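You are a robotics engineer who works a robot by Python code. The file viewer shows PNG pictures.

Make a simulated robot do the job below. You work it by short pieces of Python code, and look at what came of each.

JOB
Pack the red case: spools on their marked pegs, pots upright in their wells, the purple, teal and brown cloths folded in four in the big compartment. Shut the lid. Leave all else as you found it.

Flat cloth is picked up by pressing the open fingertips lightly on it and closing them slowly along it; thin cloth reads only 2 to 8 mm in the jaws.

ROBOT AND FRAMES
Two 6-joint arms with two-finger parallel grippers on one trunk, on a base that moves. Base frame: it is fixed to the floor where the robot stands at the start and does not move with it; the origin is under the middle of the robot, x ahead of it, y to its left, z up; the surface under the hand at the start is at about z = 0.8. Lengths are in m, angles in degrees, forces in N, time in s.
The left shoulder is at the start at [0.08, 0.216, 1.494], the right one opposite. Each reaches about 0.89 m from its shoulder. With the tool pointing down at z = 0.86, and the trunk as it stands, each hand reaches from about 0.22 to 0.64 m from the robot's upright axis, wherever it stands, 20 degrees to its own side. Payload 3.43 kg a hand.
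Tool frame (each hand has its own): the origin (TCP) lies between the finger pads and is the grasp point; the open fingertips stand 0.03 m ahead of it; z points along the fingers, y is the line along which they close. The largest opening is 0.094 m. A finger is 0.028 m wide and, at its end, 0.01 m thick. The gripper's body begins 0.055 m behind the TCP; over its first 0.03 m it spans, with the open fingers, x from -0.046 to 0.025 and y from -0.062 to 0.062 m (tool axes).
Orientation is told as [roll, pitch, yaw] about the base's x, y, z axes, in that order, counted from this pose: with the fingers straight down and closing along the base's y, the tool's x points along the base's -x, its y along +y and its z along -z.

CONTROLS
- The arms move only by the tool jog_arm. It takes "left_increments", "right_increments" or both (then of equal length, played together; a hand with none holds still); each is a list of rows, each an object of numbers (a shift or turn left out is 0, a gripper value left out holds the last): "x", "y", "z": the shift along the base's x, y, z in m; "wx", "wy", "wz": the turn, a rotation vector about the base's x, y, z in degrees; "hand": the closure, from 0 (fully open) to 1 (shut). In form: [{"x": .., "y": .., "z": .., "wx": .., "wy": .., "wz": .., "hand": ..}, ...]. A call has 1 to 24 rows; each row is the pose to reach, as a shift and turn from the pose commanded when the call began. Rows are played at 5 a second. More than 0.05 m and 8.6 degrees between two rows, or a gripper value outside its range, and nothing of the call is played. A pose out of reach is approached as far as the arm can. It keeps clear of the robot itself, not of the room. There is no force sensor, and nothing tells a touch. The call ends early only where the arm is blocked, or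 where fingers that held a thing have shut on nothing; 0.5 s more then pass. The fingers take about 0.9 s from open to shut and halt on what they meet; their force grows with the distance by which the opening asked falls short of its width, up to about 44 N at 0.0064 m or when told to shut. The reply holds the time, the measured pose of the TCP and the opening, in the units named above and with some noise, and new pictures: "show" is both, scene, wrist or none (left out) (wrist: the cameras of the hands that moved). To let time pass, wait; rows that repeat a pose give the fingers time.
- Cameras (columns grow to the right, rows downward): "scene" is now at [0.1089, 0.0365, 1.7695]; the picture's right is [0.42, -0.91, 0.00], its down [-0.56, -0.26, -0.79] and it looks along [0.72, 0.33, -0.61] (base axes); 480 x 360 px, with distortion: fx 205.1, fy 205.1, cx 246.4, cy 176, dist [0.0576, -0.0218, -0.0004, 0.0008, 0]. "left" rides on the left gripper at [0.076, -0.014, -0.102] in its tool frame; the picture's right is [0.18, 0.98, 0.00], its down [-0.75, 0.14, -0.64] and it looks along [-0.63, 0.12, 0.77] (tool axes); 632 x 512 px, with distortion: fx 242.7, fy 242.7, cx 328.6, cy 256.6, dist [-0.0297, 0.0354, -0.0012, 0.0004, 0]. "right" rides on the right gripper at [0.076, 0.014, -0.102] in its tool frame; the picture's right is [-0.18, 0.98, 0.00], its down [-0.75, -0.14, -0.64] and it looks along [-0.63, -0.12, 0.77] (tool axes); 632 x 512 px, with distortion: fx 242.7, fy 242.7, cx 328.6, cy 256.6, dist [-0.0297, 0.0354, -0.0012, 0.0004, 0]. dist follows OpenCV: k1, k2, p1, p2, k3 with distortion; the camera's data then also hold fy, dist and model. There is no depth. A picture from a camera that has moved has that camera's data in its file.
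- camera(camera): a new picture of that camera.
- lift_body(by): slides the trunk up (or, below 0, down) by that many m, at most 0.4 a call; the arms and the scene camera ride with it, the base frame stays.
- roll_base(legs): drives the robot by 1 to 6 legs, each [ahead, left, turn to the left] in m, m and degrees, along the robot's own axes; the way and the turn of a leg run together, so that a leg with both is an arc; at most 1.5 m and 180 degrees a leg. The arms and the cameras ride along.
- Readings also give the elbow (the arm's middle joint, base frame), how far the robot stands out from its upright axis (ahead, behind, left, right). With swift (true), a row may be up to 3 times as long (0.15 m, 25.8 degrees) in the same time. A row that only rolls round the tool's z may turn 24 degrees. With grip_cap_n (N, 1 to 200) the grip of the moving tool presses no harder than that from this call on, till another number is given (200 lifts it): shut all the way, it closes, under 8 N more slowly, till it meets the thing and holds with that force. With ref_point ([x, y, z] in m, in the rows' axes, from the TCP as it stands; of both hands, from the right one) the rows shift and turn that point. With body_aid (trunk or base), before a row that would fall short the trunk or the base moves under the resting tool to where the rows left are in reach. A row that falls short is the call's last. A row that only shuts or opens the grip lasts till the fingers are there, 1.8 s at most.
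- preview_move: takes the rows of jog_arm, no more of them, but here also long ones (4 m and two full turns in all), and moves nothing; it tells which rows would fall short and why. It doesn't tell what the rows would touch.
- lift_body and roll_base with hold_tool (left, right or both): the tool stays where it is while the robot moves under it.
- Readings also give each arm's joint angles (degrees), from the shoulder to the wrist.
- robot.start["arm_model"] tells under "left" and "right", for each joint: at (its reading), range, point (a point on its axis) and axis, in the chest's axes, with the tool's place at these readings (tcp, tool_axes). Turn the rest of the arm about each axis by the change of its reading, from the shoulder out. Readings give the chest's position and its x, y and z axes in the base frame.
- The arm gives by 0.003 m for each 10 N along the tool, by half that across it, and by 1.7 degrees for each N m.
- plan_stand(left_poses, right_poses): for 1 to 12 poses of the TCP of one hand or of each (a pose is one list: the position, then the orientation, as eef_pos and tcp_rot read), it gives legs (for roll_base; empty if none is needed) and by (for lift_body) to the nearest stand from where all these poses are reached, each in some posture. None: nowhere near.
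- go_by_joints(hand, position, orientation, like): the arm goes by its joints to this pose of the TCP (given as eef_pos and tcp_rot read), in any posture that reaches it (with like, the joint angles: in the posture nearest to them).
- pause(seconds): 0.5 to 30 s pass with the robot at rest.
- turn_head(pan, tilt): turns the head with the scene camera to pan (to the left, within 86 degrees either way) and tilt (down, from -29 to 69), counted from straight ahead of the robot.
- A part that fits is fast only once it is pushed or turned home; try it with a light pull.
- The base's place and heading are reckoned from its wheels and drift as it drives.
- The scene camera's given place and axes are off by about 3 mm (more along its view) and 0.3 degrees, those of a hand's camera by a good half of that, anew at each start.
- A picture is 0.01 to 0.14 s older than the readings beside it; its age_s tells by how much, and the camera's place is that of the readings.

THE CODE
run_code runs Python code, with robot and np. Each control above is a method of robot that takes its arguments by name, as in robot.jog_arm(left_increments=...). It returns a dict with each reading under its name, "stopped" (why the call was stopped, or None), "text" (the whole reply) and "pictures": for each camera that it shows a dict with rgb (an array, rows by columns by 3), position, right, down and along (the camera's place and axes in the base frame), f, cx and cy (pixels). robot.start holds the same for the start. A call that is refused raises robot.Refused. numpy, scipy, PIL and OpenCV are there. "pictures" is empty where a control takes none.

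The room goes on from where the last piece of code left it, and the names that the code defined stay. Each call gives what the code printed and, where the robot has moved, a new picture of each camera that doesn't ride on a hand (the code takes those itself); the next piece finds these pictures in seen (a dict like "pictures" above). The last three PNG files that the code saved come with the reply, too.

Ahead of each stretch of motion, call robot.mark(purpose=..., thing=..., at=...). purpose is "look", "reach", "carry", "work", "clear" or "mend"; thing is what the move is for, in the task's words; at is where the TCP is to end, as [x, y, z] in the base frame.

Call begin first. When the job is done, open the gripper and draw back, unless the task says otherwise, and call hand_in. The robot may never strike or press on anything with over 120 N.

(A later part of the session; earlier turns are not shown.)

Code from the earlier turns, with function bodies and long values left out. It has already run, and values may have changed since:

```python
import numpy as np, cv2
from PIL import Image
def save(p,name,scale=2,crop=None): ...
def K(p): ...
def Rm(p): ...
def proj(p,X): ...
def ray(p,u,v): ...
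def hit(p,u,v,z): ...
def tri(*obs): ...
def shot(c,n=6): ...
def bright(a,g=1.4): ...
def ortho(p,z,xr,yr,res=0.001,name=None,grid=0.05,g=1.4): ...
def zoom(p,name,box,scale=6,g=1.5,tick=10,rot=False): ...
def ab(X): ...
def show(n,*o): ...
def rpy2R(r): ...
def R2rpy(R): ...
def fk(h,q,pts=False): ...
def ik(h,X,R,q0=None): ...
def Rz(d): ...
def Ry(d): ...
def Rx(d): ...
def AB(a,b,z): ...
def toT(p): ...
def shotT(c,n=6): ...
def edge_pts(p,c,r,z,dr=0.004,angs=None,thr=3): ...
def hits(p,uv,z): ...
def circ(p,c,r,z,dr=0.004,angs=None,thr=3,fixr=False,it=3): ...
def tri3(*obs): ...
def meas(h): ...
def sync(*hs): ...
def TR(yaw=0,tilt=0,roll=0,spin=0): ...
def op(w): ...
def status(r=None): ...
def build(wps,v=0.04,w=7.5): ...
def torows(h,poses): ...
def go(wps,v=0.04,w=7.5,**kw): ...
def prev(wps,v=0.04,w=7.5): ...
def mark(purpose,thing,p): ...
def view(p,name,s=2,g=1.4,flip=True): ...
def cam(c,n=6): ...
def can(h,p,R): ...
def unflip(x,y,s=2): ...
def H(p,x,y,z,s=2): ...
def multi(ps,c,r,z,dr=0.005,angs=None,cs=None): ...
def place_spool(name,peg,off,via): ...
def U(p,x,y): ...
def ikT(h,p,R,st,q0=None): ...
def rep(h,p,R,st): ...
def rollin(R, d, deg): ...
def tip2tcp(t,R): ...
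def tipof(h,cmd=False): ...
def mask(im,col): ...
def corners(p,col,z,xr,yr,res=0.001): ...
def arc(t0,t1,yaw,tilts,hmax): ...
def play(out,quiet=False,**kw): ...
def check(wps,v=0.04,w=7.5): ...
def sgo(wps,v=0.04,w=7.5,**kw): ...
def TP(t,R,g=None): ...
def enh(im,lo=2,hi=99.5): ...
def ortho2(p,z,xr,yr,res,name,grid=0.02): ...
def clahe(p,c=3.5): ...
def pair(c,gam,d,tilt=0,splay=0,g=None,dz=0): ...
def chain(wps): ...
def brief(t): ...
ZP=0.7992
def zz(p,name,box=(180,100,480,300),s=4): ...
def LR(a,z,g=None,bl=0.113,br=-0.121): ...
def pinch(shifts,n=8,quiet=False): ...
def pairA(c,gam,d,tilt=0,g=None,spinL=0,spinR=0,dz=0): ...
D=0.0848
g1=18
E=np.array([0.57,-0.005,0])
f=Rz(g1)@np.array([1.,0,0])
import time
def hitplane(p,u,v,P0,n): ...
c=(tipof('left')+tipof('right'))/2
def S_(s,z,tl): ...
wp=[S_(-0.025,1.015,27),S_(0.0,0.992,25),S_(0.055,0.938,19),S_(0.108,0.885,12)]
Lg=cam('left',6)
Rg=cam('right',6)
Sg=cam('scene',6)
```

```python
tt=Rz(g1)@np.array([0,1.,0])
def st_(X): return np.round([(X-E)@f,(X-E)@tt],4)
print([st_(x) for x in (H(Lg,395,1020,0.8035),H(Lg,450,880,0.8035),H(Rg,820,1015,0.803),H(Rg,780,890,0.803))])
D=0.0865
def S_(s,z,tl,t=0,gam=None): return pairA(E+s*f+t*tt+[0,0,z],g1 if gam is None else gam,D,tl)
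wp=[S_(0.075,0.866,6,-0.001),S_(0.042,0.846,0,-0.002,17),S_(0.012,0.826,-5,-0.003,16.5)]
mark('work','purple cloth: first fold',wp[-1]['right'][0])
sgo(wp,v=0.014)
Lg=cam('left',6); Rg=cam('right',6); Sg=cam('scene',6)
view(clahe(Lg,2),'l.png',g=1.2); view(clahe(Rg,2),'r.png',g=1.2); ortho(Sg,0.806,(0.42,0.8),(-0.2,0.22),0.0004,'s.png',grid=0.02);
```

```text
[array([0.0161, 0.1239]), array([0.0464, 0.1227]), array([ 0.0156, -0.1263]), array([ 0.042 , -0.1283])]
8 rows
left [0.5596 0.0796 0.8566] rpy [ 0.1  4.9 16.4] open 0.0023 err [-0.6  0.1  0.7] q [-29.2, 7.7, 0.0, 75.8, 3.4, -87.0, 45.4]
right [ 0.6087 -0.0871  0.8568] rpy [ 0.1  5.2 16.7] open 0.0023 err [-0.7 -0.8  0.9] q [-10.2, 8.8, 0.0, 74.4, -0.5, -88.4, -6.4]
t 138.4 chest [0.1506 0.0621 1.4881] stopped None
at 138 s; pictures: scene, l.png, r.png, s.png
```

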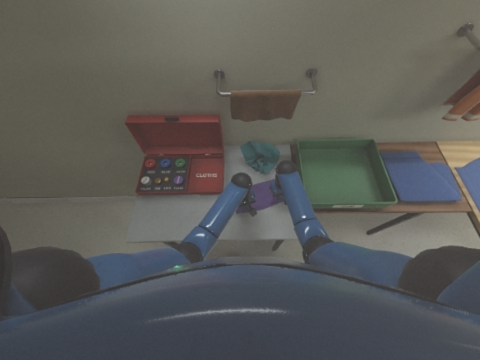

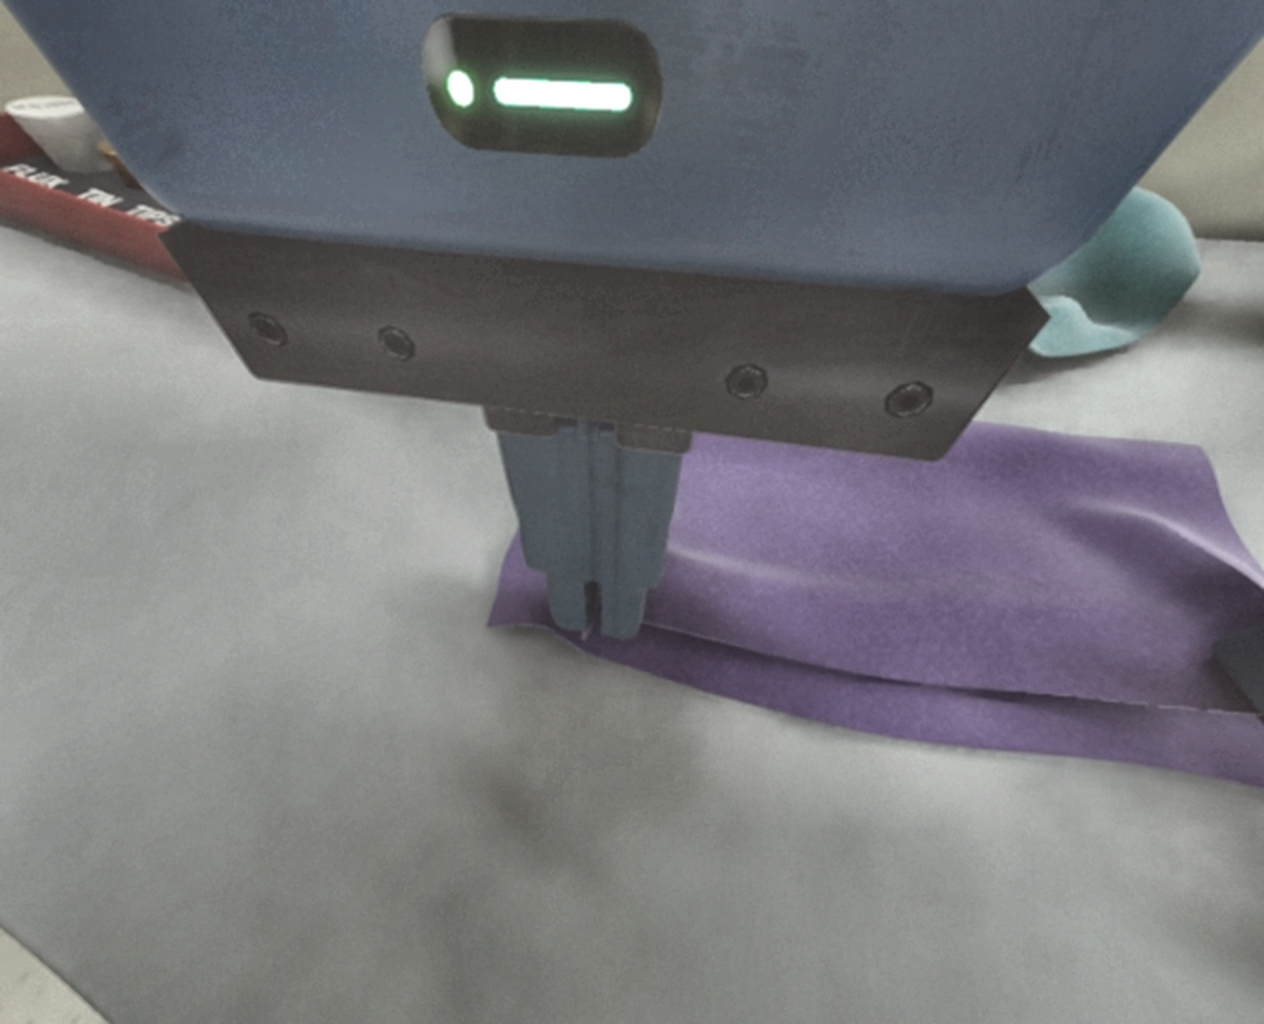

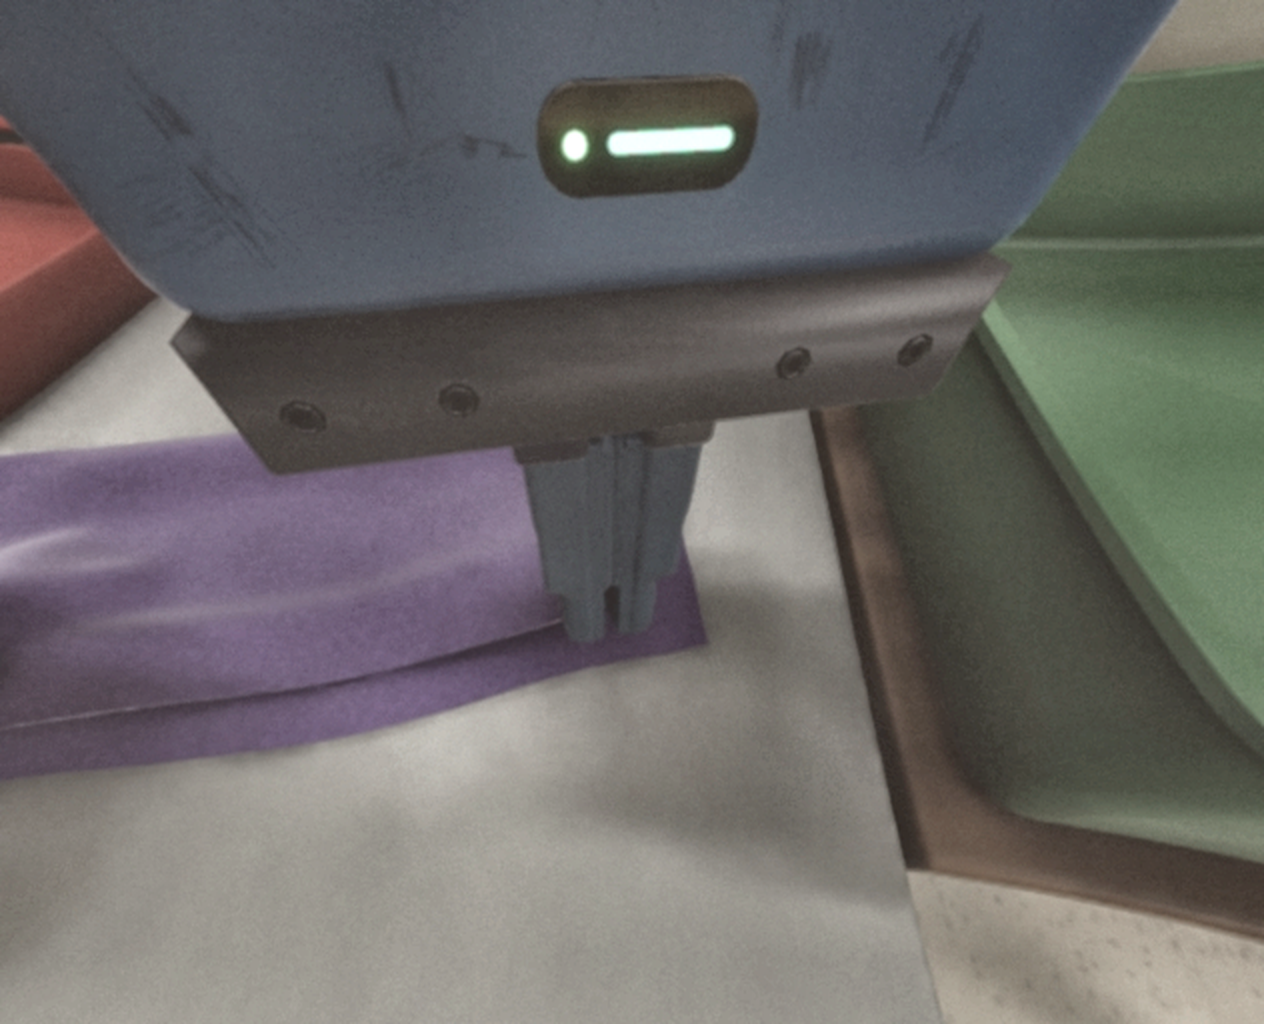

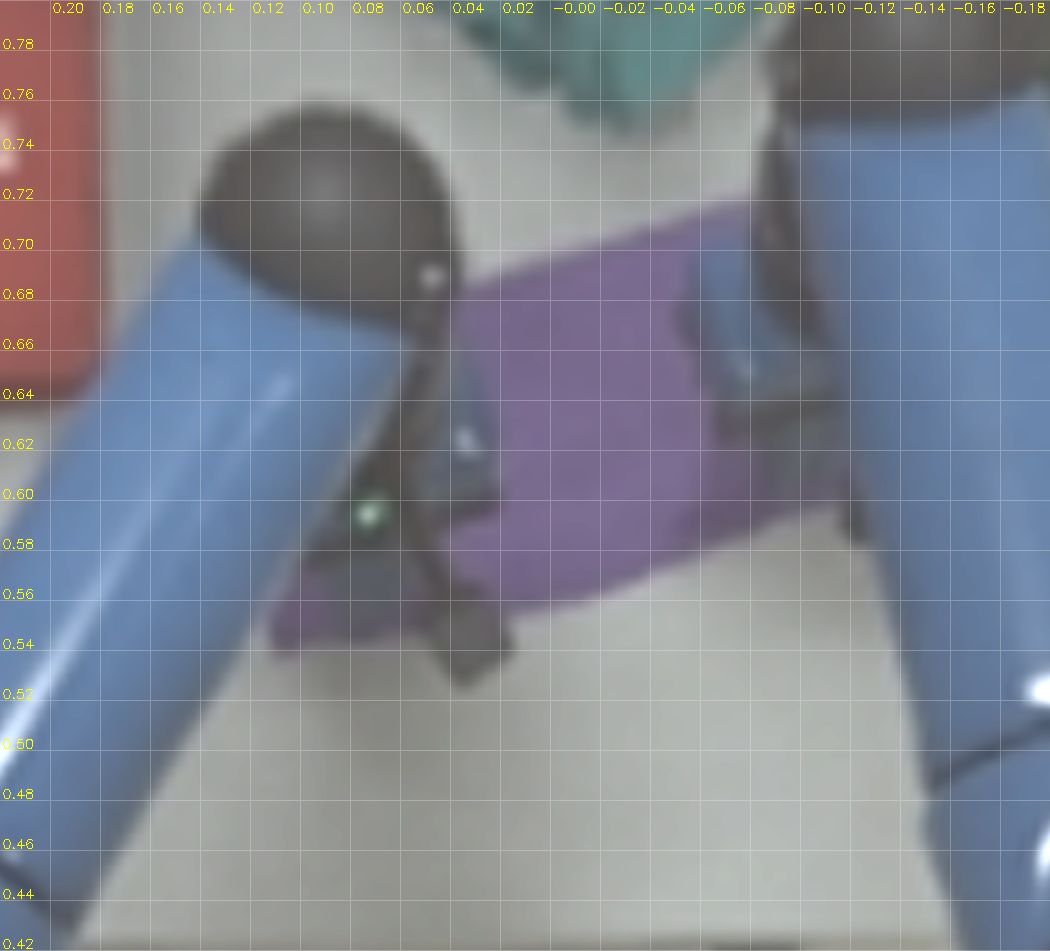

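```python
print([st_(x) for x in (H(Lg,487,627,0.8045),H(Lg,900,740,0.8035),H(Rg,707,645,0.803),H(Rg,300,745,0.803))], st_(tri(U(Lg,900,684),U(Rg,300,690))[0]), 'fold',st_(H(Lg,1203,447,0.812)),st_(H(Rg,100,447,0.812)))
def rel(s,z,d,g,tl=-3,gam=16.5): return pairA(E+s*f-0.002*tt+[0,0,z],gam,d,tl,g)
wp=[{**rel(0.005,0.8095,D,None),'n':3},{**rel(0.005,0.8095,D+0.004,op(0.014)),'n':2.5},{**rel(0.005,0.811,D+0.026,op(0.04)),'n':4},{**rel(0.005,0.865,D+0.034,op(0.042),0),'n':3}]
mark('clear','purple cloth: first fold',wp[-1]['right'][0])
sgo(wp)
Lg=cam('left',8); Rg=cam('right',8); Sg=cam('scene',6)
view(clahe(Lg,2),'l.png',g=1.2); view(clahe(Rg,2),'r.png',g=1.2); ortho(Sg,0.806,(0.42,0.8),(-0.2,0.22),0.0004,'s.png',grid=0.02);
```

```text
[array([0.0048, 0.124 ]), array([-0.0106, -0.0107]), array([-0.0079, -0.1231]), array([-0.0125,  0.0087])] [-0.0032 -0.0013] fold [ 0.12   -0.1417] [0.1205 0.0989]
13 rows
left [0.5405 0.1104 0.8952] rpy [ 0.2  0.2 16.3] open 0.0432 err [-0.7  0.3  0.2] q [-28.3, -0.4, 0.0, 92.5, 0.0, -92.4, 44.6]
right [ 0.6087 -0.1211  0.8954] rpy [-0.   0.5 16.6] open 0.0429 err [-0.9 -0.2  0.4] q [-5.0, 4.1, 0.0, 87.4, -0.1, -92.0, -11.6]
t 141.7 chest [0.1507 0.0621 1.4881] stopped None
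at 142 s; pictures: scene, l.png, r.png, s.png
```

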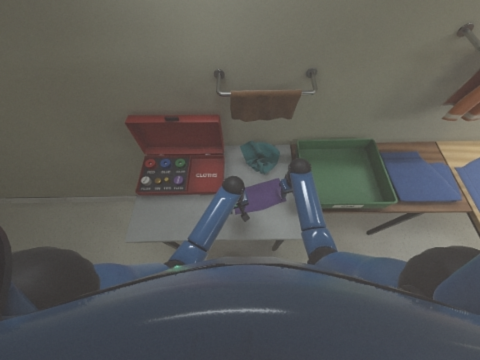

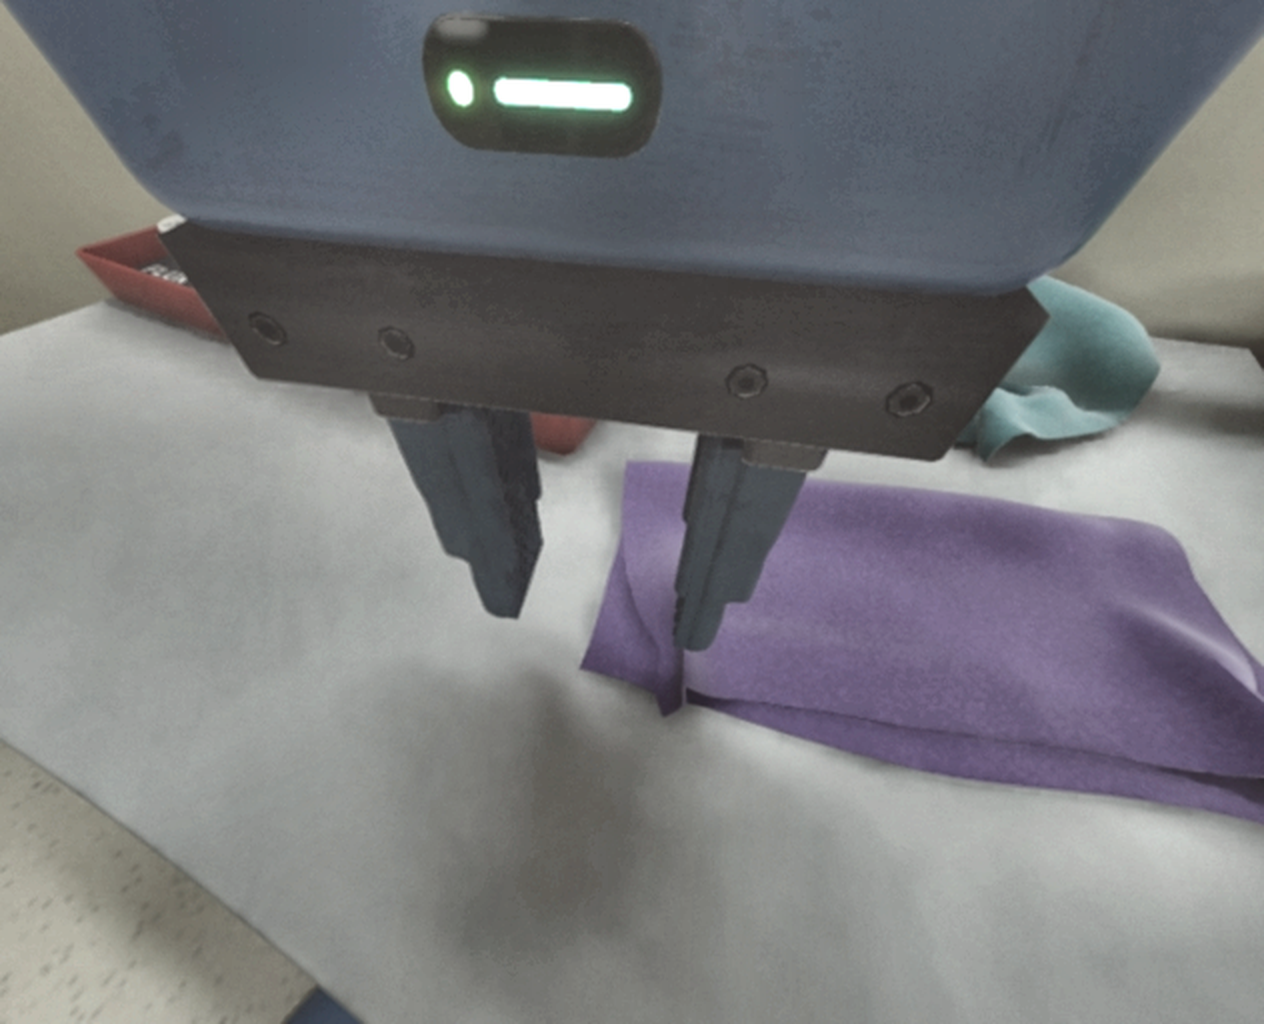

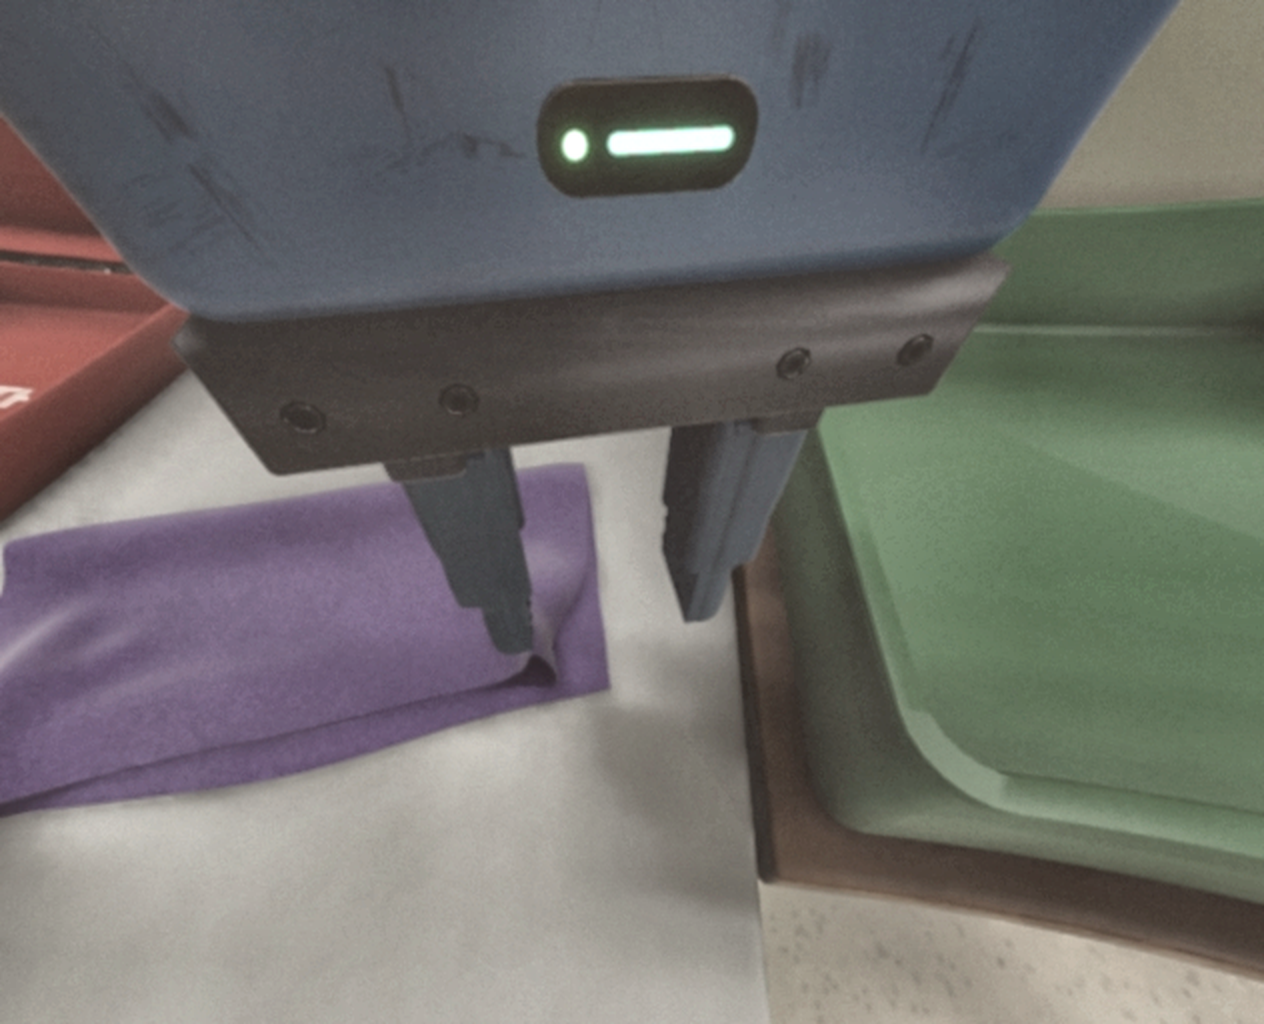

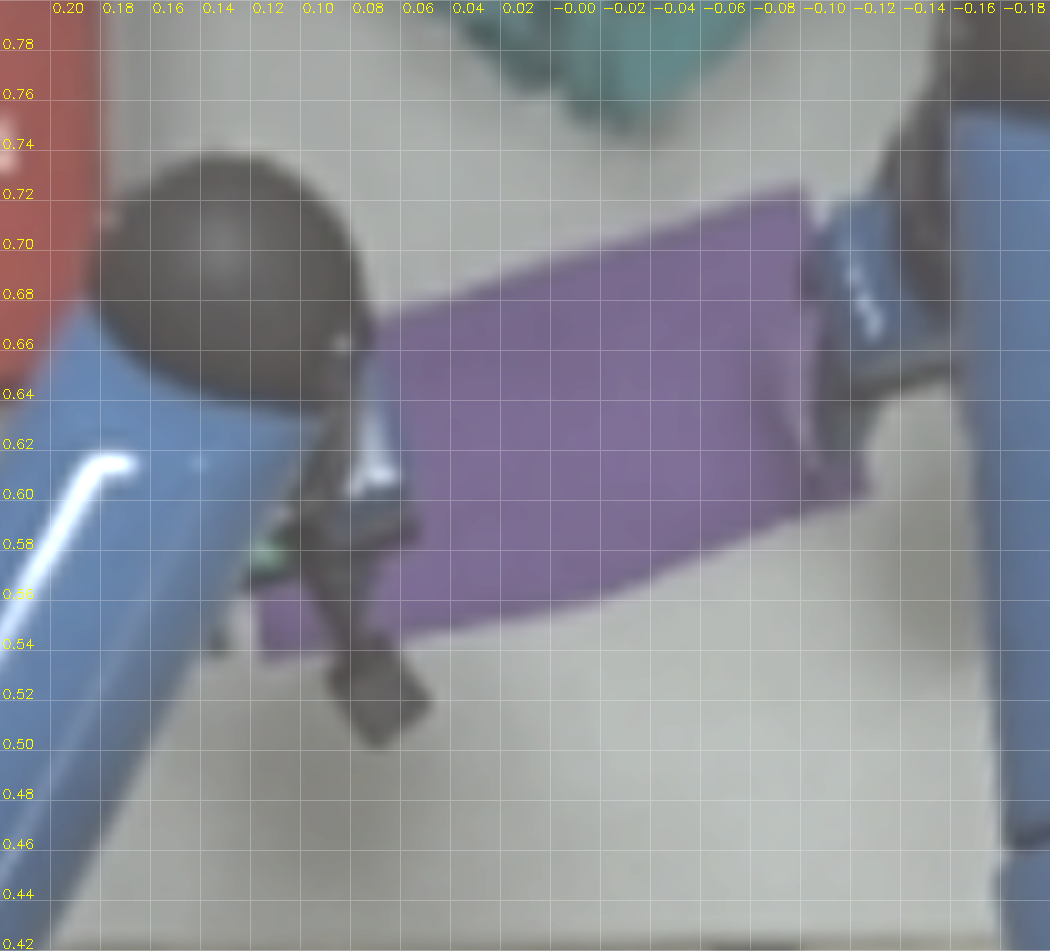

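```python
cN=H(Lg,580,667,0.8035); cF=H(Lg,627,462,0.812); print(cN,cF,st_(cN),st_(cF),'top corner',st_(H(Lg,663,715,0.805)),'ridge',st_(H(Lg,684,690,0.825)),'mid side',st_(H(Lg,617,560,0.805)),'edge',st_(H(Lg,650,692,0.8035)))
def pairB(c,gam,d,tilt=0,sL=0,sR=0,g=None,dzL=0,dzR=0,oL=0,oR=0):
    c=np.array(c,float); t=Rz(gam)@np.array([0,1.,0]); ff=Rz(gam)@np.array([1.,0,0])
    return {'left':TP(c+d*t+oL*ff+[0,0,dzL],TR(gam,tilt,-sL,-90),g),'right':TP(c-d*t+oR*ff+[0,0,dzR],TR(gam,tilt,sR,90),g)}
g2=-73
c=E+0.061*f+0.096*tt
for sL,sR in [(0,0),(5,0),(10,0),(15,0),(5,5),(8,8),(0,10),(0,16),(10,10),(20,0)]:
  for d in (0.044,0.047):
    seq=[pairB(c+[0,-0.02,0.87],-40,0.10,0,sL/2,sR/2),pairB(c+[0,0,0.85],g2,0.06,0,sL,sR),pairB(c+[0,0,0.803],g2,d,0,sL,sR),pairB(c-0.02*tt+[0,0,0.803],g2,d,0,sL,sR)]
    print(sL,sR,d,brief(chain(seq)))
```

```text
[0.5362 0.1198 0.8035] [0.6447 0.1499 0.812 ] [0.0064 0.1291] [0.1189 0.1243] top corner [-0.0078  0.094 ] ridge [-0.0044  0.0886] mid side [0.0598 0.1213] edge [0.0007 0.0997]
0 0 0.044 [('left hand', 'row 3 ', 'the arm would meet the other arm' | 'right hand', 'row 2, 3 ', 'the arm would meet the other arm')]
0 0 0.047 [('left hand', 'row 3 ', 'the arm would meet the other arm' | 'right hand', 'row 2, 3 ', 'the arm would meet the other arm')]
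5 0 0.044 [('left hand', 'row 3, 4 ', 'the arm would meet the other arm')]
5 0 0.047 [('left hand', 'row 3, 4 ', 'the arm would meet the other arm')]
10 0 0.044 OK
10 0 0.047 OK
15 0 0.044 OK
15 0 0.047 OK
5 5 0.044 OK
5 5 0.047 OK
8 8 0.044 OK
8 8 0.047 OK
0 10 0.044 OK
0 10 0.047 OK
0 16 0.044 OK
0 16 0.047 OK
10 10 0.044 OK
10 10 0.047 OK
20 0 0.044 [('left hand', 'row 4 ', 'the arm is stretched')]
20 0 0.047 [('left hand', 'row 3, 4 ', 'the arm is stretched')]
at 142 s; pictures: scene
```

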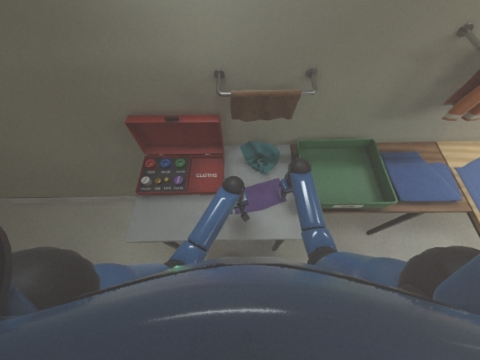

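```python
sync()
c=E+0.059*f+0.0945*tt; d=0.045
fin=pairB(c+[0,0,ZP],g2,d,0,10,2,dzL=0.0024,dzR=0.0005)
tL=c+d*Rz(g2)@np.array([0,1.,0]); tR=c-d*Rz(g2)@np.array([0,1.,0])
wp=[{'left':TP([0.575,0.135,0.868],TR(-45)),'right':TP([0.585,-0.08,0.866],TR(17))},
    {'left':TP([0.625,0.14,0.866],TR(-105,0,0,0)),'right':TP([0.55,-0.02,0.862],TR(17))},
    {'left':TP(tL+[0.008,0.004,0.852],TR(g2,0,-10,-84),op(0.044)),'right':TP(tR+[-0.012,-0.015,0.852],TR(g2,0,2,90),op(0.048))},
    {**pairB(c+[0,0,0.83],g2,d,0,10,2),'n':2}]
mark('reach','purple cloth, corners of the short end',fin['right'][0])
sgo(wp,w=8.4)
Lh=cam('left',8); Rh=cam('right',8); view(clahe(Lh,2),'l.png',g=1.2); view(clahe(Rh,2),'r.png',g=1.2)
```

```text
23 rows
left [0.6451 0.1174 0.8594] rpy [   0.   -10.2 -162.8] open 0.0432 err [ 0.2 -0.4 -0.1] q [-18.4, 22.3, 0.0, 55.0, 6.0, -85.7, -145.2]
right [0.5534 0.0897 0.8603] rpy [ 0.  -2.3 17. ] open 0.0467 err [0.5 0.1 0.3] q [-37.4, 7.5, 0.0, 76.8, -0.8, -82.1, 20.5]
t 146.8 chest [0.1506 0.0625 1.4881] stopped None
at 147 s; pictures: scene, l.png, r.png
```

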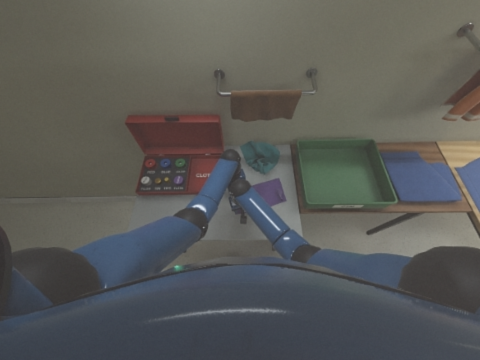

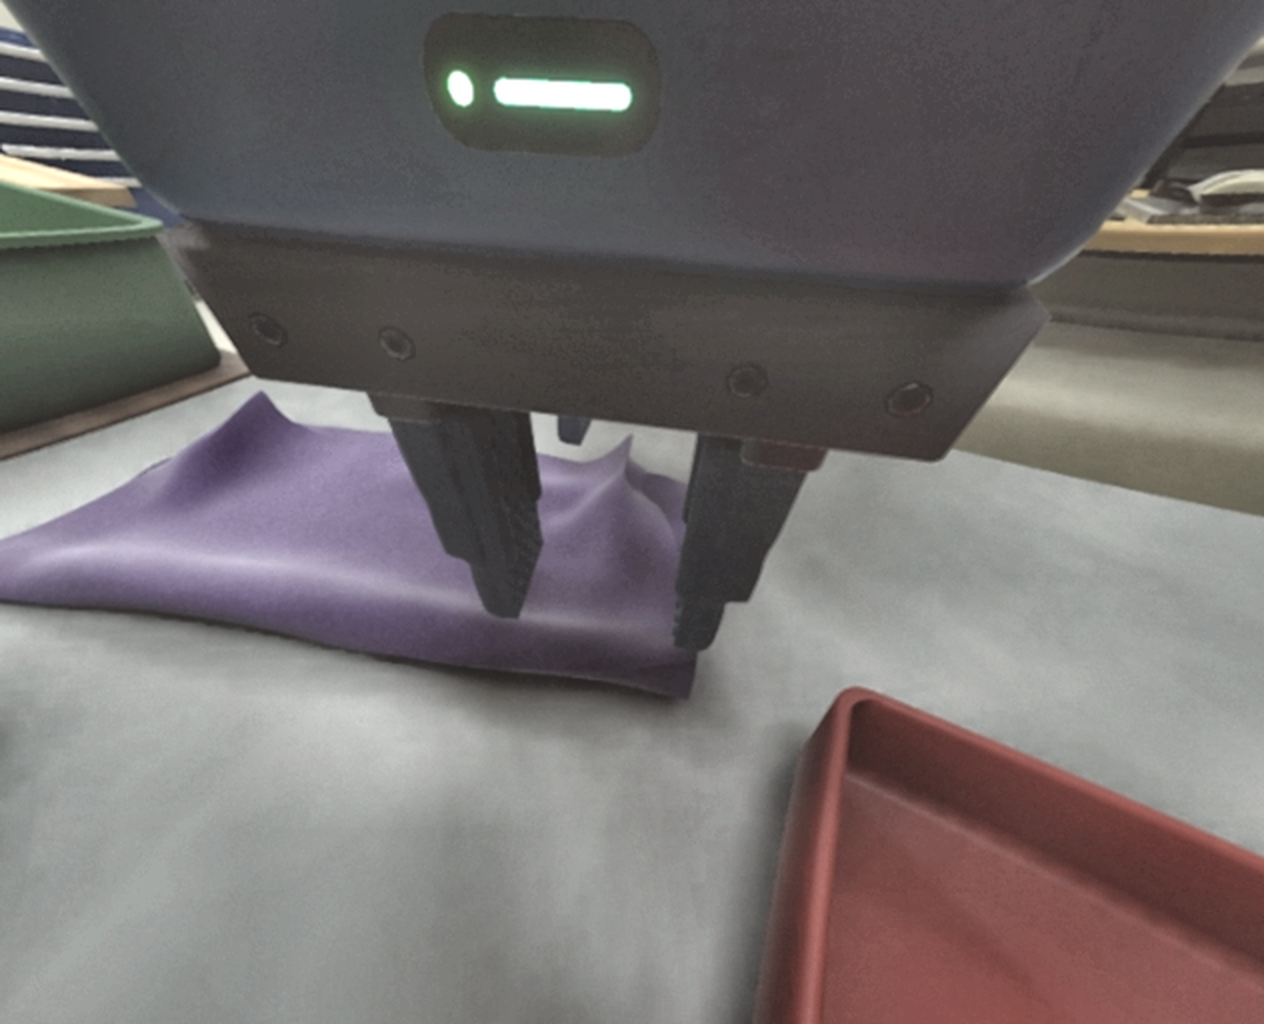

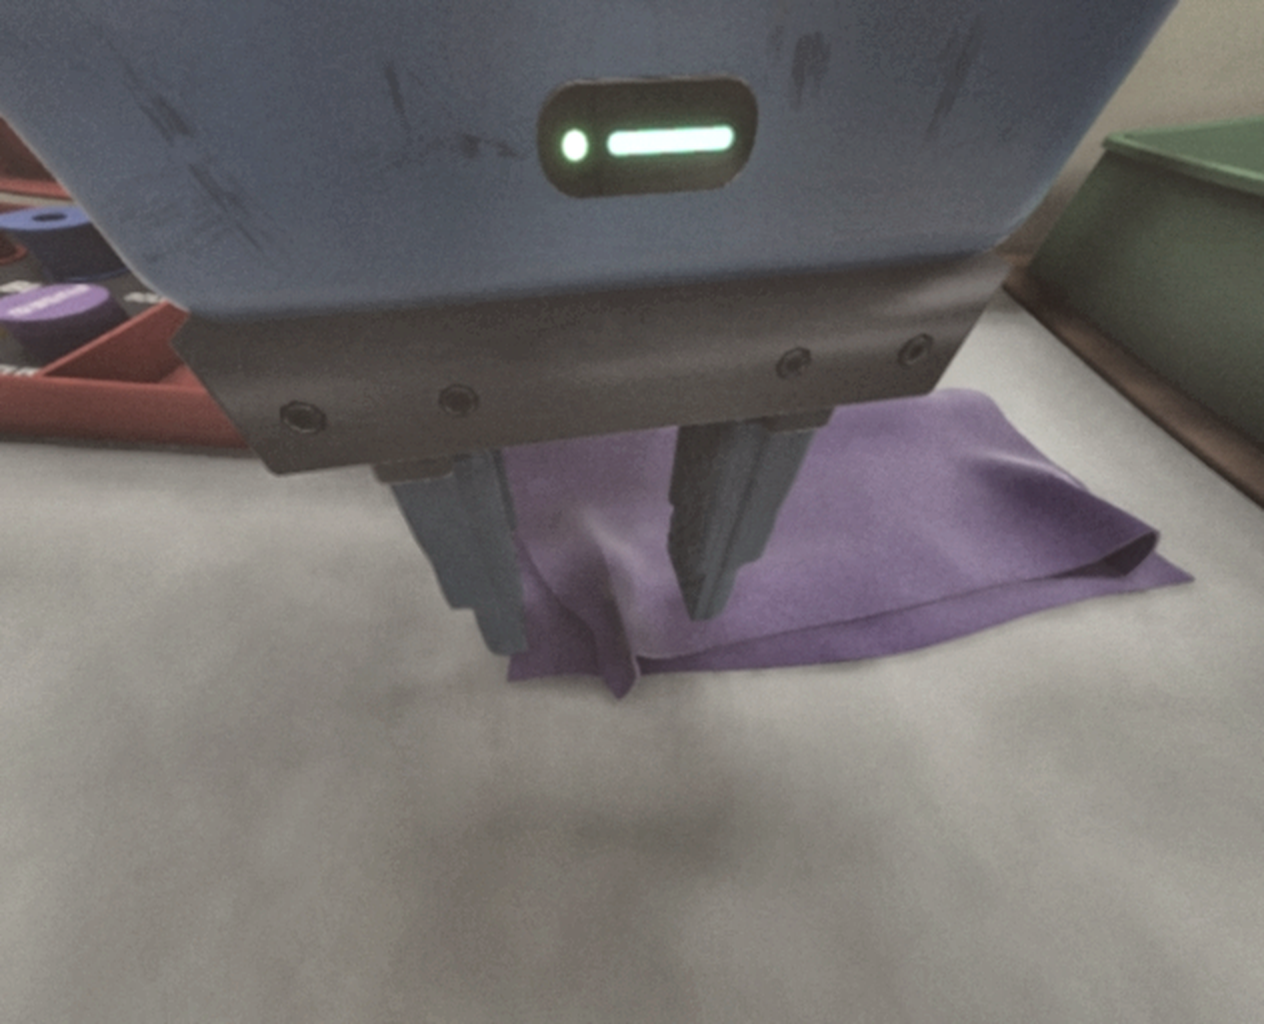

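```python
def foot(p,poses,name,box=(160,90,500,320),s=3.6,zc=None):
    x0,y0,x1,y1=box; im=cv2.resize(bright(clahe(p,2)['rgb'][y0:y1,x0:x1],1.25),None,fx=s,fy=s,interpolation=cv2.INTER_CUBIC)
    for X,R,w in poses:
        for sg in (1,-1):
            Q=np.array([X+R@np.array([x,sg*(w/2+y),0.03]) for x,y in [(-.014,.001),(.014,.001),(.014,.01),(-.014,.01)]])
            if zc is not None: Q[:,2]=zc
            uv=(proj(p,Q)-[x0,y0]+0.5)*s
            cv2.polylines(im,[uv.round().astype(np.int32)],True,(255,255,0),1,cv2.LINE_AA)
    Image.fromarray(np.ascontiguousarray(im[::-1,::-1])).save(name)
ps=[(fin['left'][0],fin['left'][1],0.0432),(fin['right'][0],fin['right'][1],0.0467)]
foot(Lh,ps,'l.png',zc=0.805); foot(Rh,ps,'r.png',zc=0.803)
```

```text
at 147 s; pictures: l.png, r.png
```

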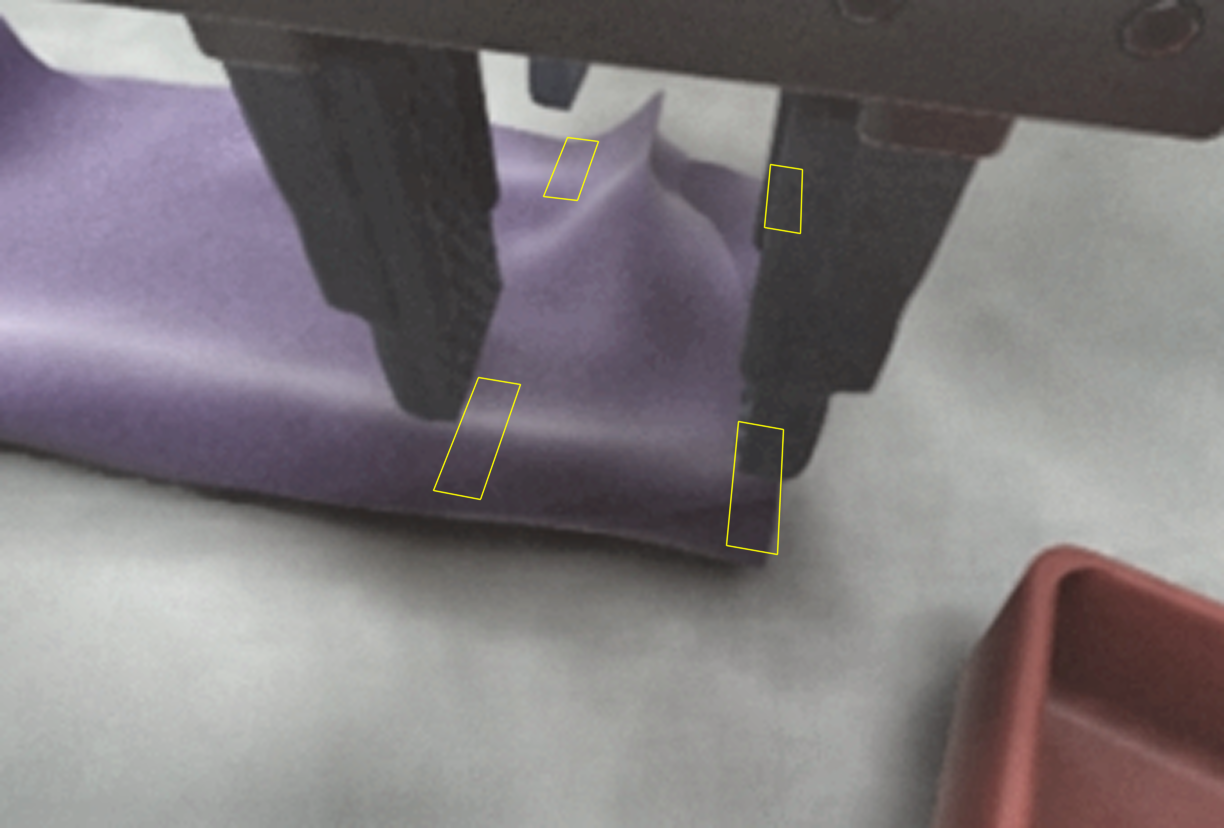

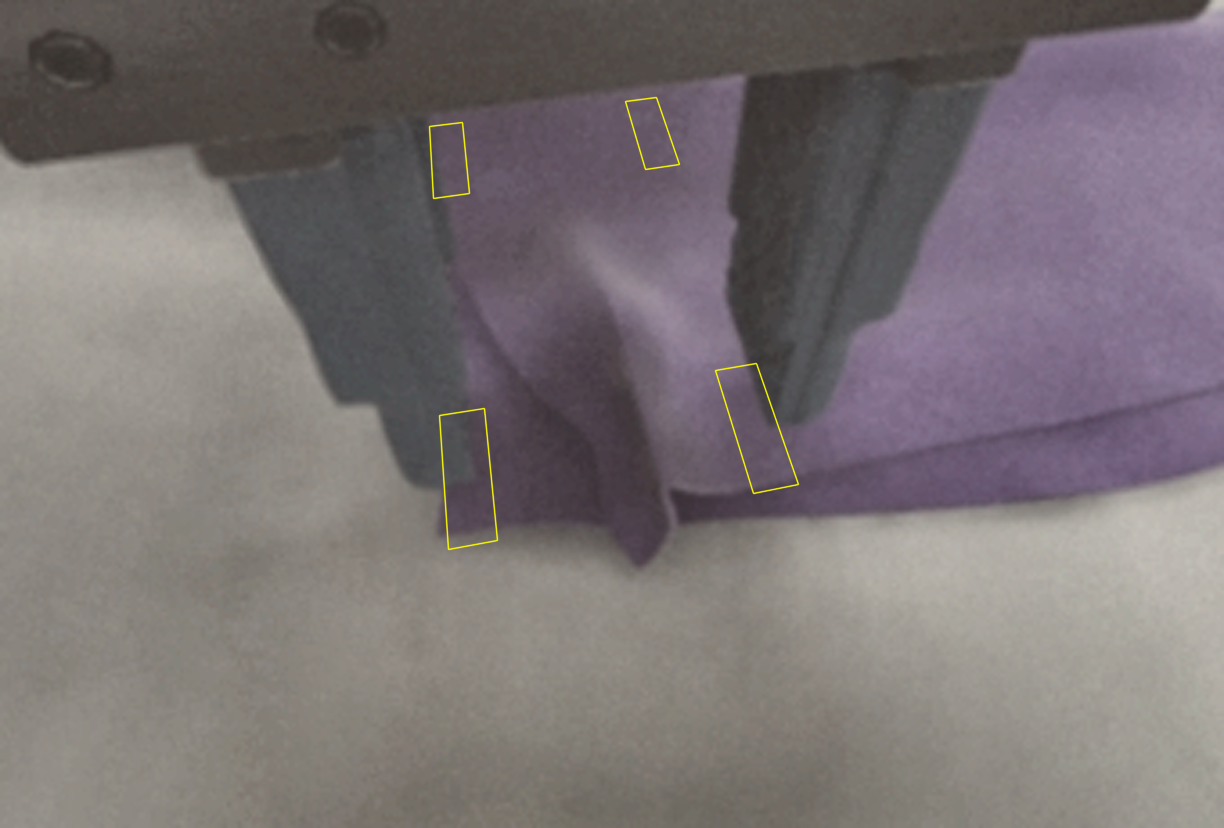

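```python
fin=pairB(c+[0,0,ZP],g2,d,0,10,2,dzL=0.0024,dzR=0.0005,oL=0.002)
go([{**pairB(c+[0,0,0.812],g2,d,0,10,2,oL=0.002),'n':1.5},{**fin,'n':3}])
mark('work','purple cloth: pinch the short end',fin['right'][0])
pinch({'left':-0.010*tt,'right':-0.010*tt})
Lh=cam('left',8); Rh=cam('right',8); zz(Lh,'l.png'); zz(Rh,'r.png')
```

```text
5 rows
left [0.6454 0.1157 0.8342] rpy [  -0.1  -10.  -162.6] open 0.0432 err [-0.1 -0.2  3.1] q [-18.6, 25.3, 0.0, 45.1, 6.0, -78.8, -145.6]
right [0.5526 0.0897 0.8324] rpy [-0.1 -2.4 17. ] open 0.047 err [-0.3  0.   2.7] q [-37.4, 8.9, 0.0, 69.6, -0.9, -76.4, 20.6]
t 148.0 chest [0.1485 0.0621 1.4884] stopped None
10 rows
left [0.6486 0.1065 0.8341] rpy [  -0.3  -10.1 -162.7] open 0.0032 err [-0.   0.2  3. ] q [-19.6, 27.1, 0.0, 42.2, 6.0, -77.7, -144.8]
right [0.5556 0.0813 0.8329] rpy [-0.2 -2.6 17.3] open 0.0043 err [-0.4  1.2  3.2] q [-36.2, 8.3, 0.0, 70.6, -1.0, -76.5, 19.2]
t 151.4 chest [0.1485 0.0625 1.4881] stopped None
at 151 s; pictures: scene, l.png, r.png
```

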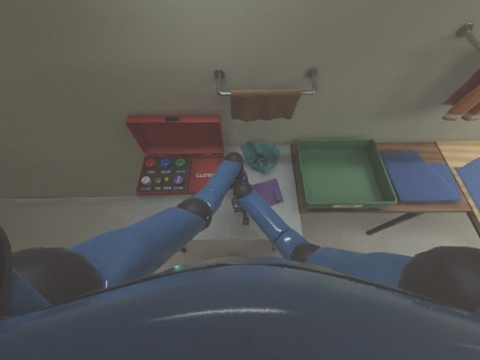

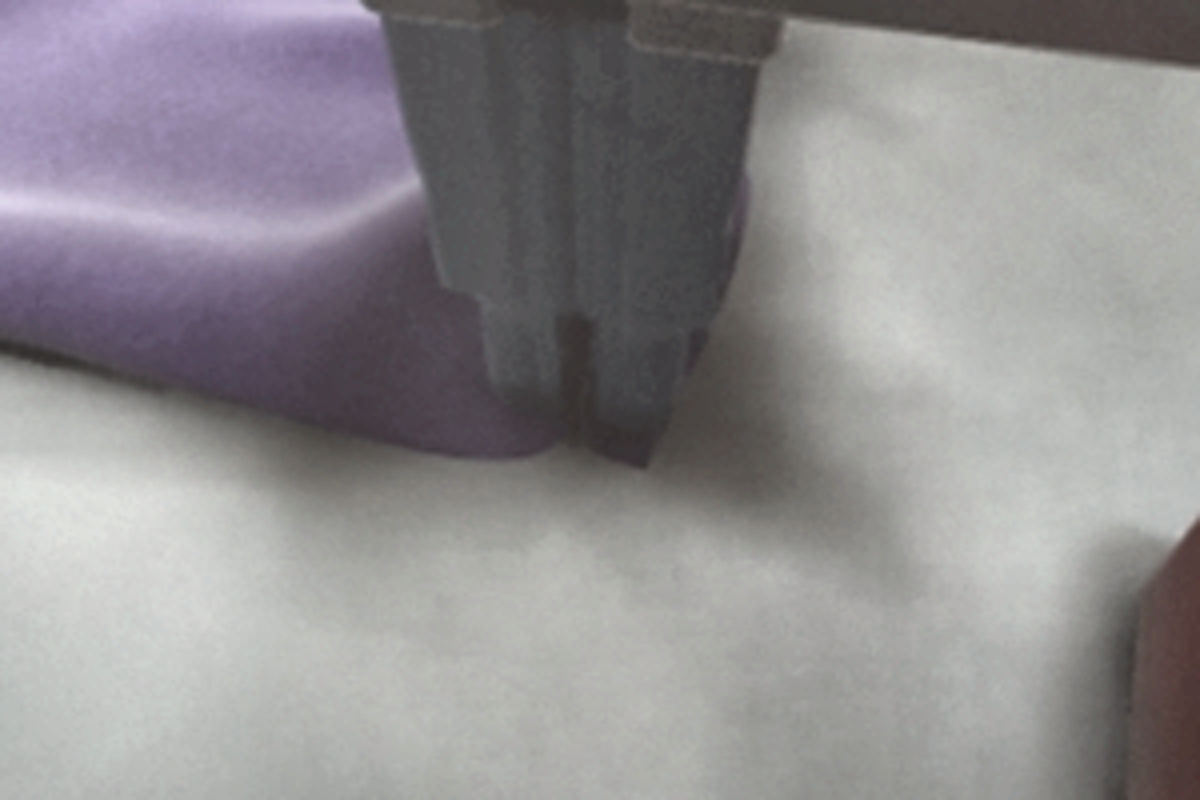

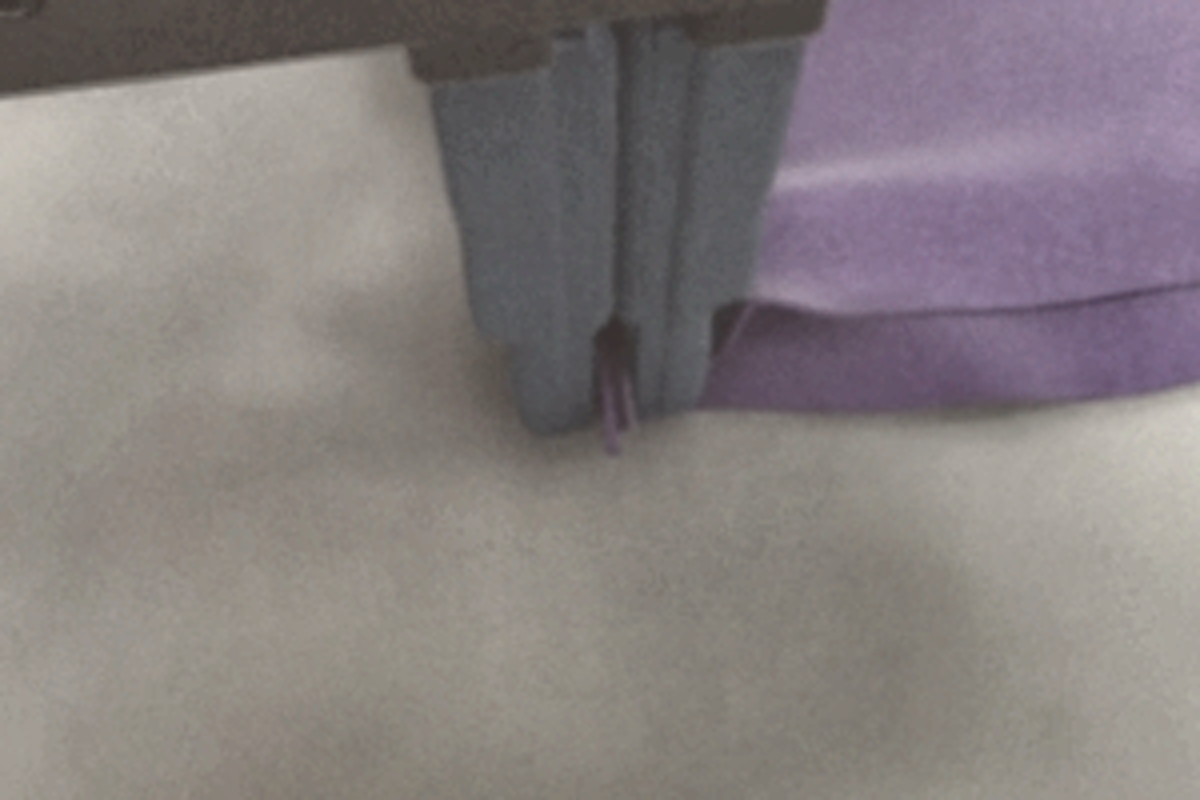

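```python
sync()
cc=(tipof('left')+tipof('right'))/2; d=np.linalg.norm(tipof('left')-tipof('right'))/2; print(cc,d)
wp=[pairB([0.605,0.07,0.86],-70,d,2,10,2),pairB([0.61,0.05,0.93],-52,d,8,9,3),pairB([0.61,0.06,1.01],-27,d,19,7,5),pairB([0.60,0.085,1.085],0,d,30,6,6)]
mark('carry','purple cloth',wp[-1]['right'][0])
sgo(wp,v=0.025,w=6)
Li=cam('left',4); Ri=cam('right',4); Si=cam('scene',6); view(clahe(Li,2),'l.png',g=1.2); view(clahe(Ri,2),'r.png',g=1.2); zoom(Si,'s.png',(180,130,320,260),8)
```

```text
[0.6002 0.0934 0.8037] 0.04488363425335564
16 rows
left [0.5847 0.133  1.1084] rpy [ 30.2  -5.4 -93.4] open 0.0032 err [-0.4 -0.1 -2.4] q [-25.8, -5.2, 0.0, 132.1, -6.8, -96.8, -68.7]
right [0.5855 0.0364 1.1076] rpy [-30.   -5.   92.7] open 0.0041 err [ 0.5 -0.5 -3.2] q [-33.8, -1.4, 0.0, 128.0, -11.3, -98.0, -62.0]
t 155.2 chest [0.1505 0.0623 1.4881] stopped None
at 155 s; pictures: scene, l.png, r.png, s.png
```

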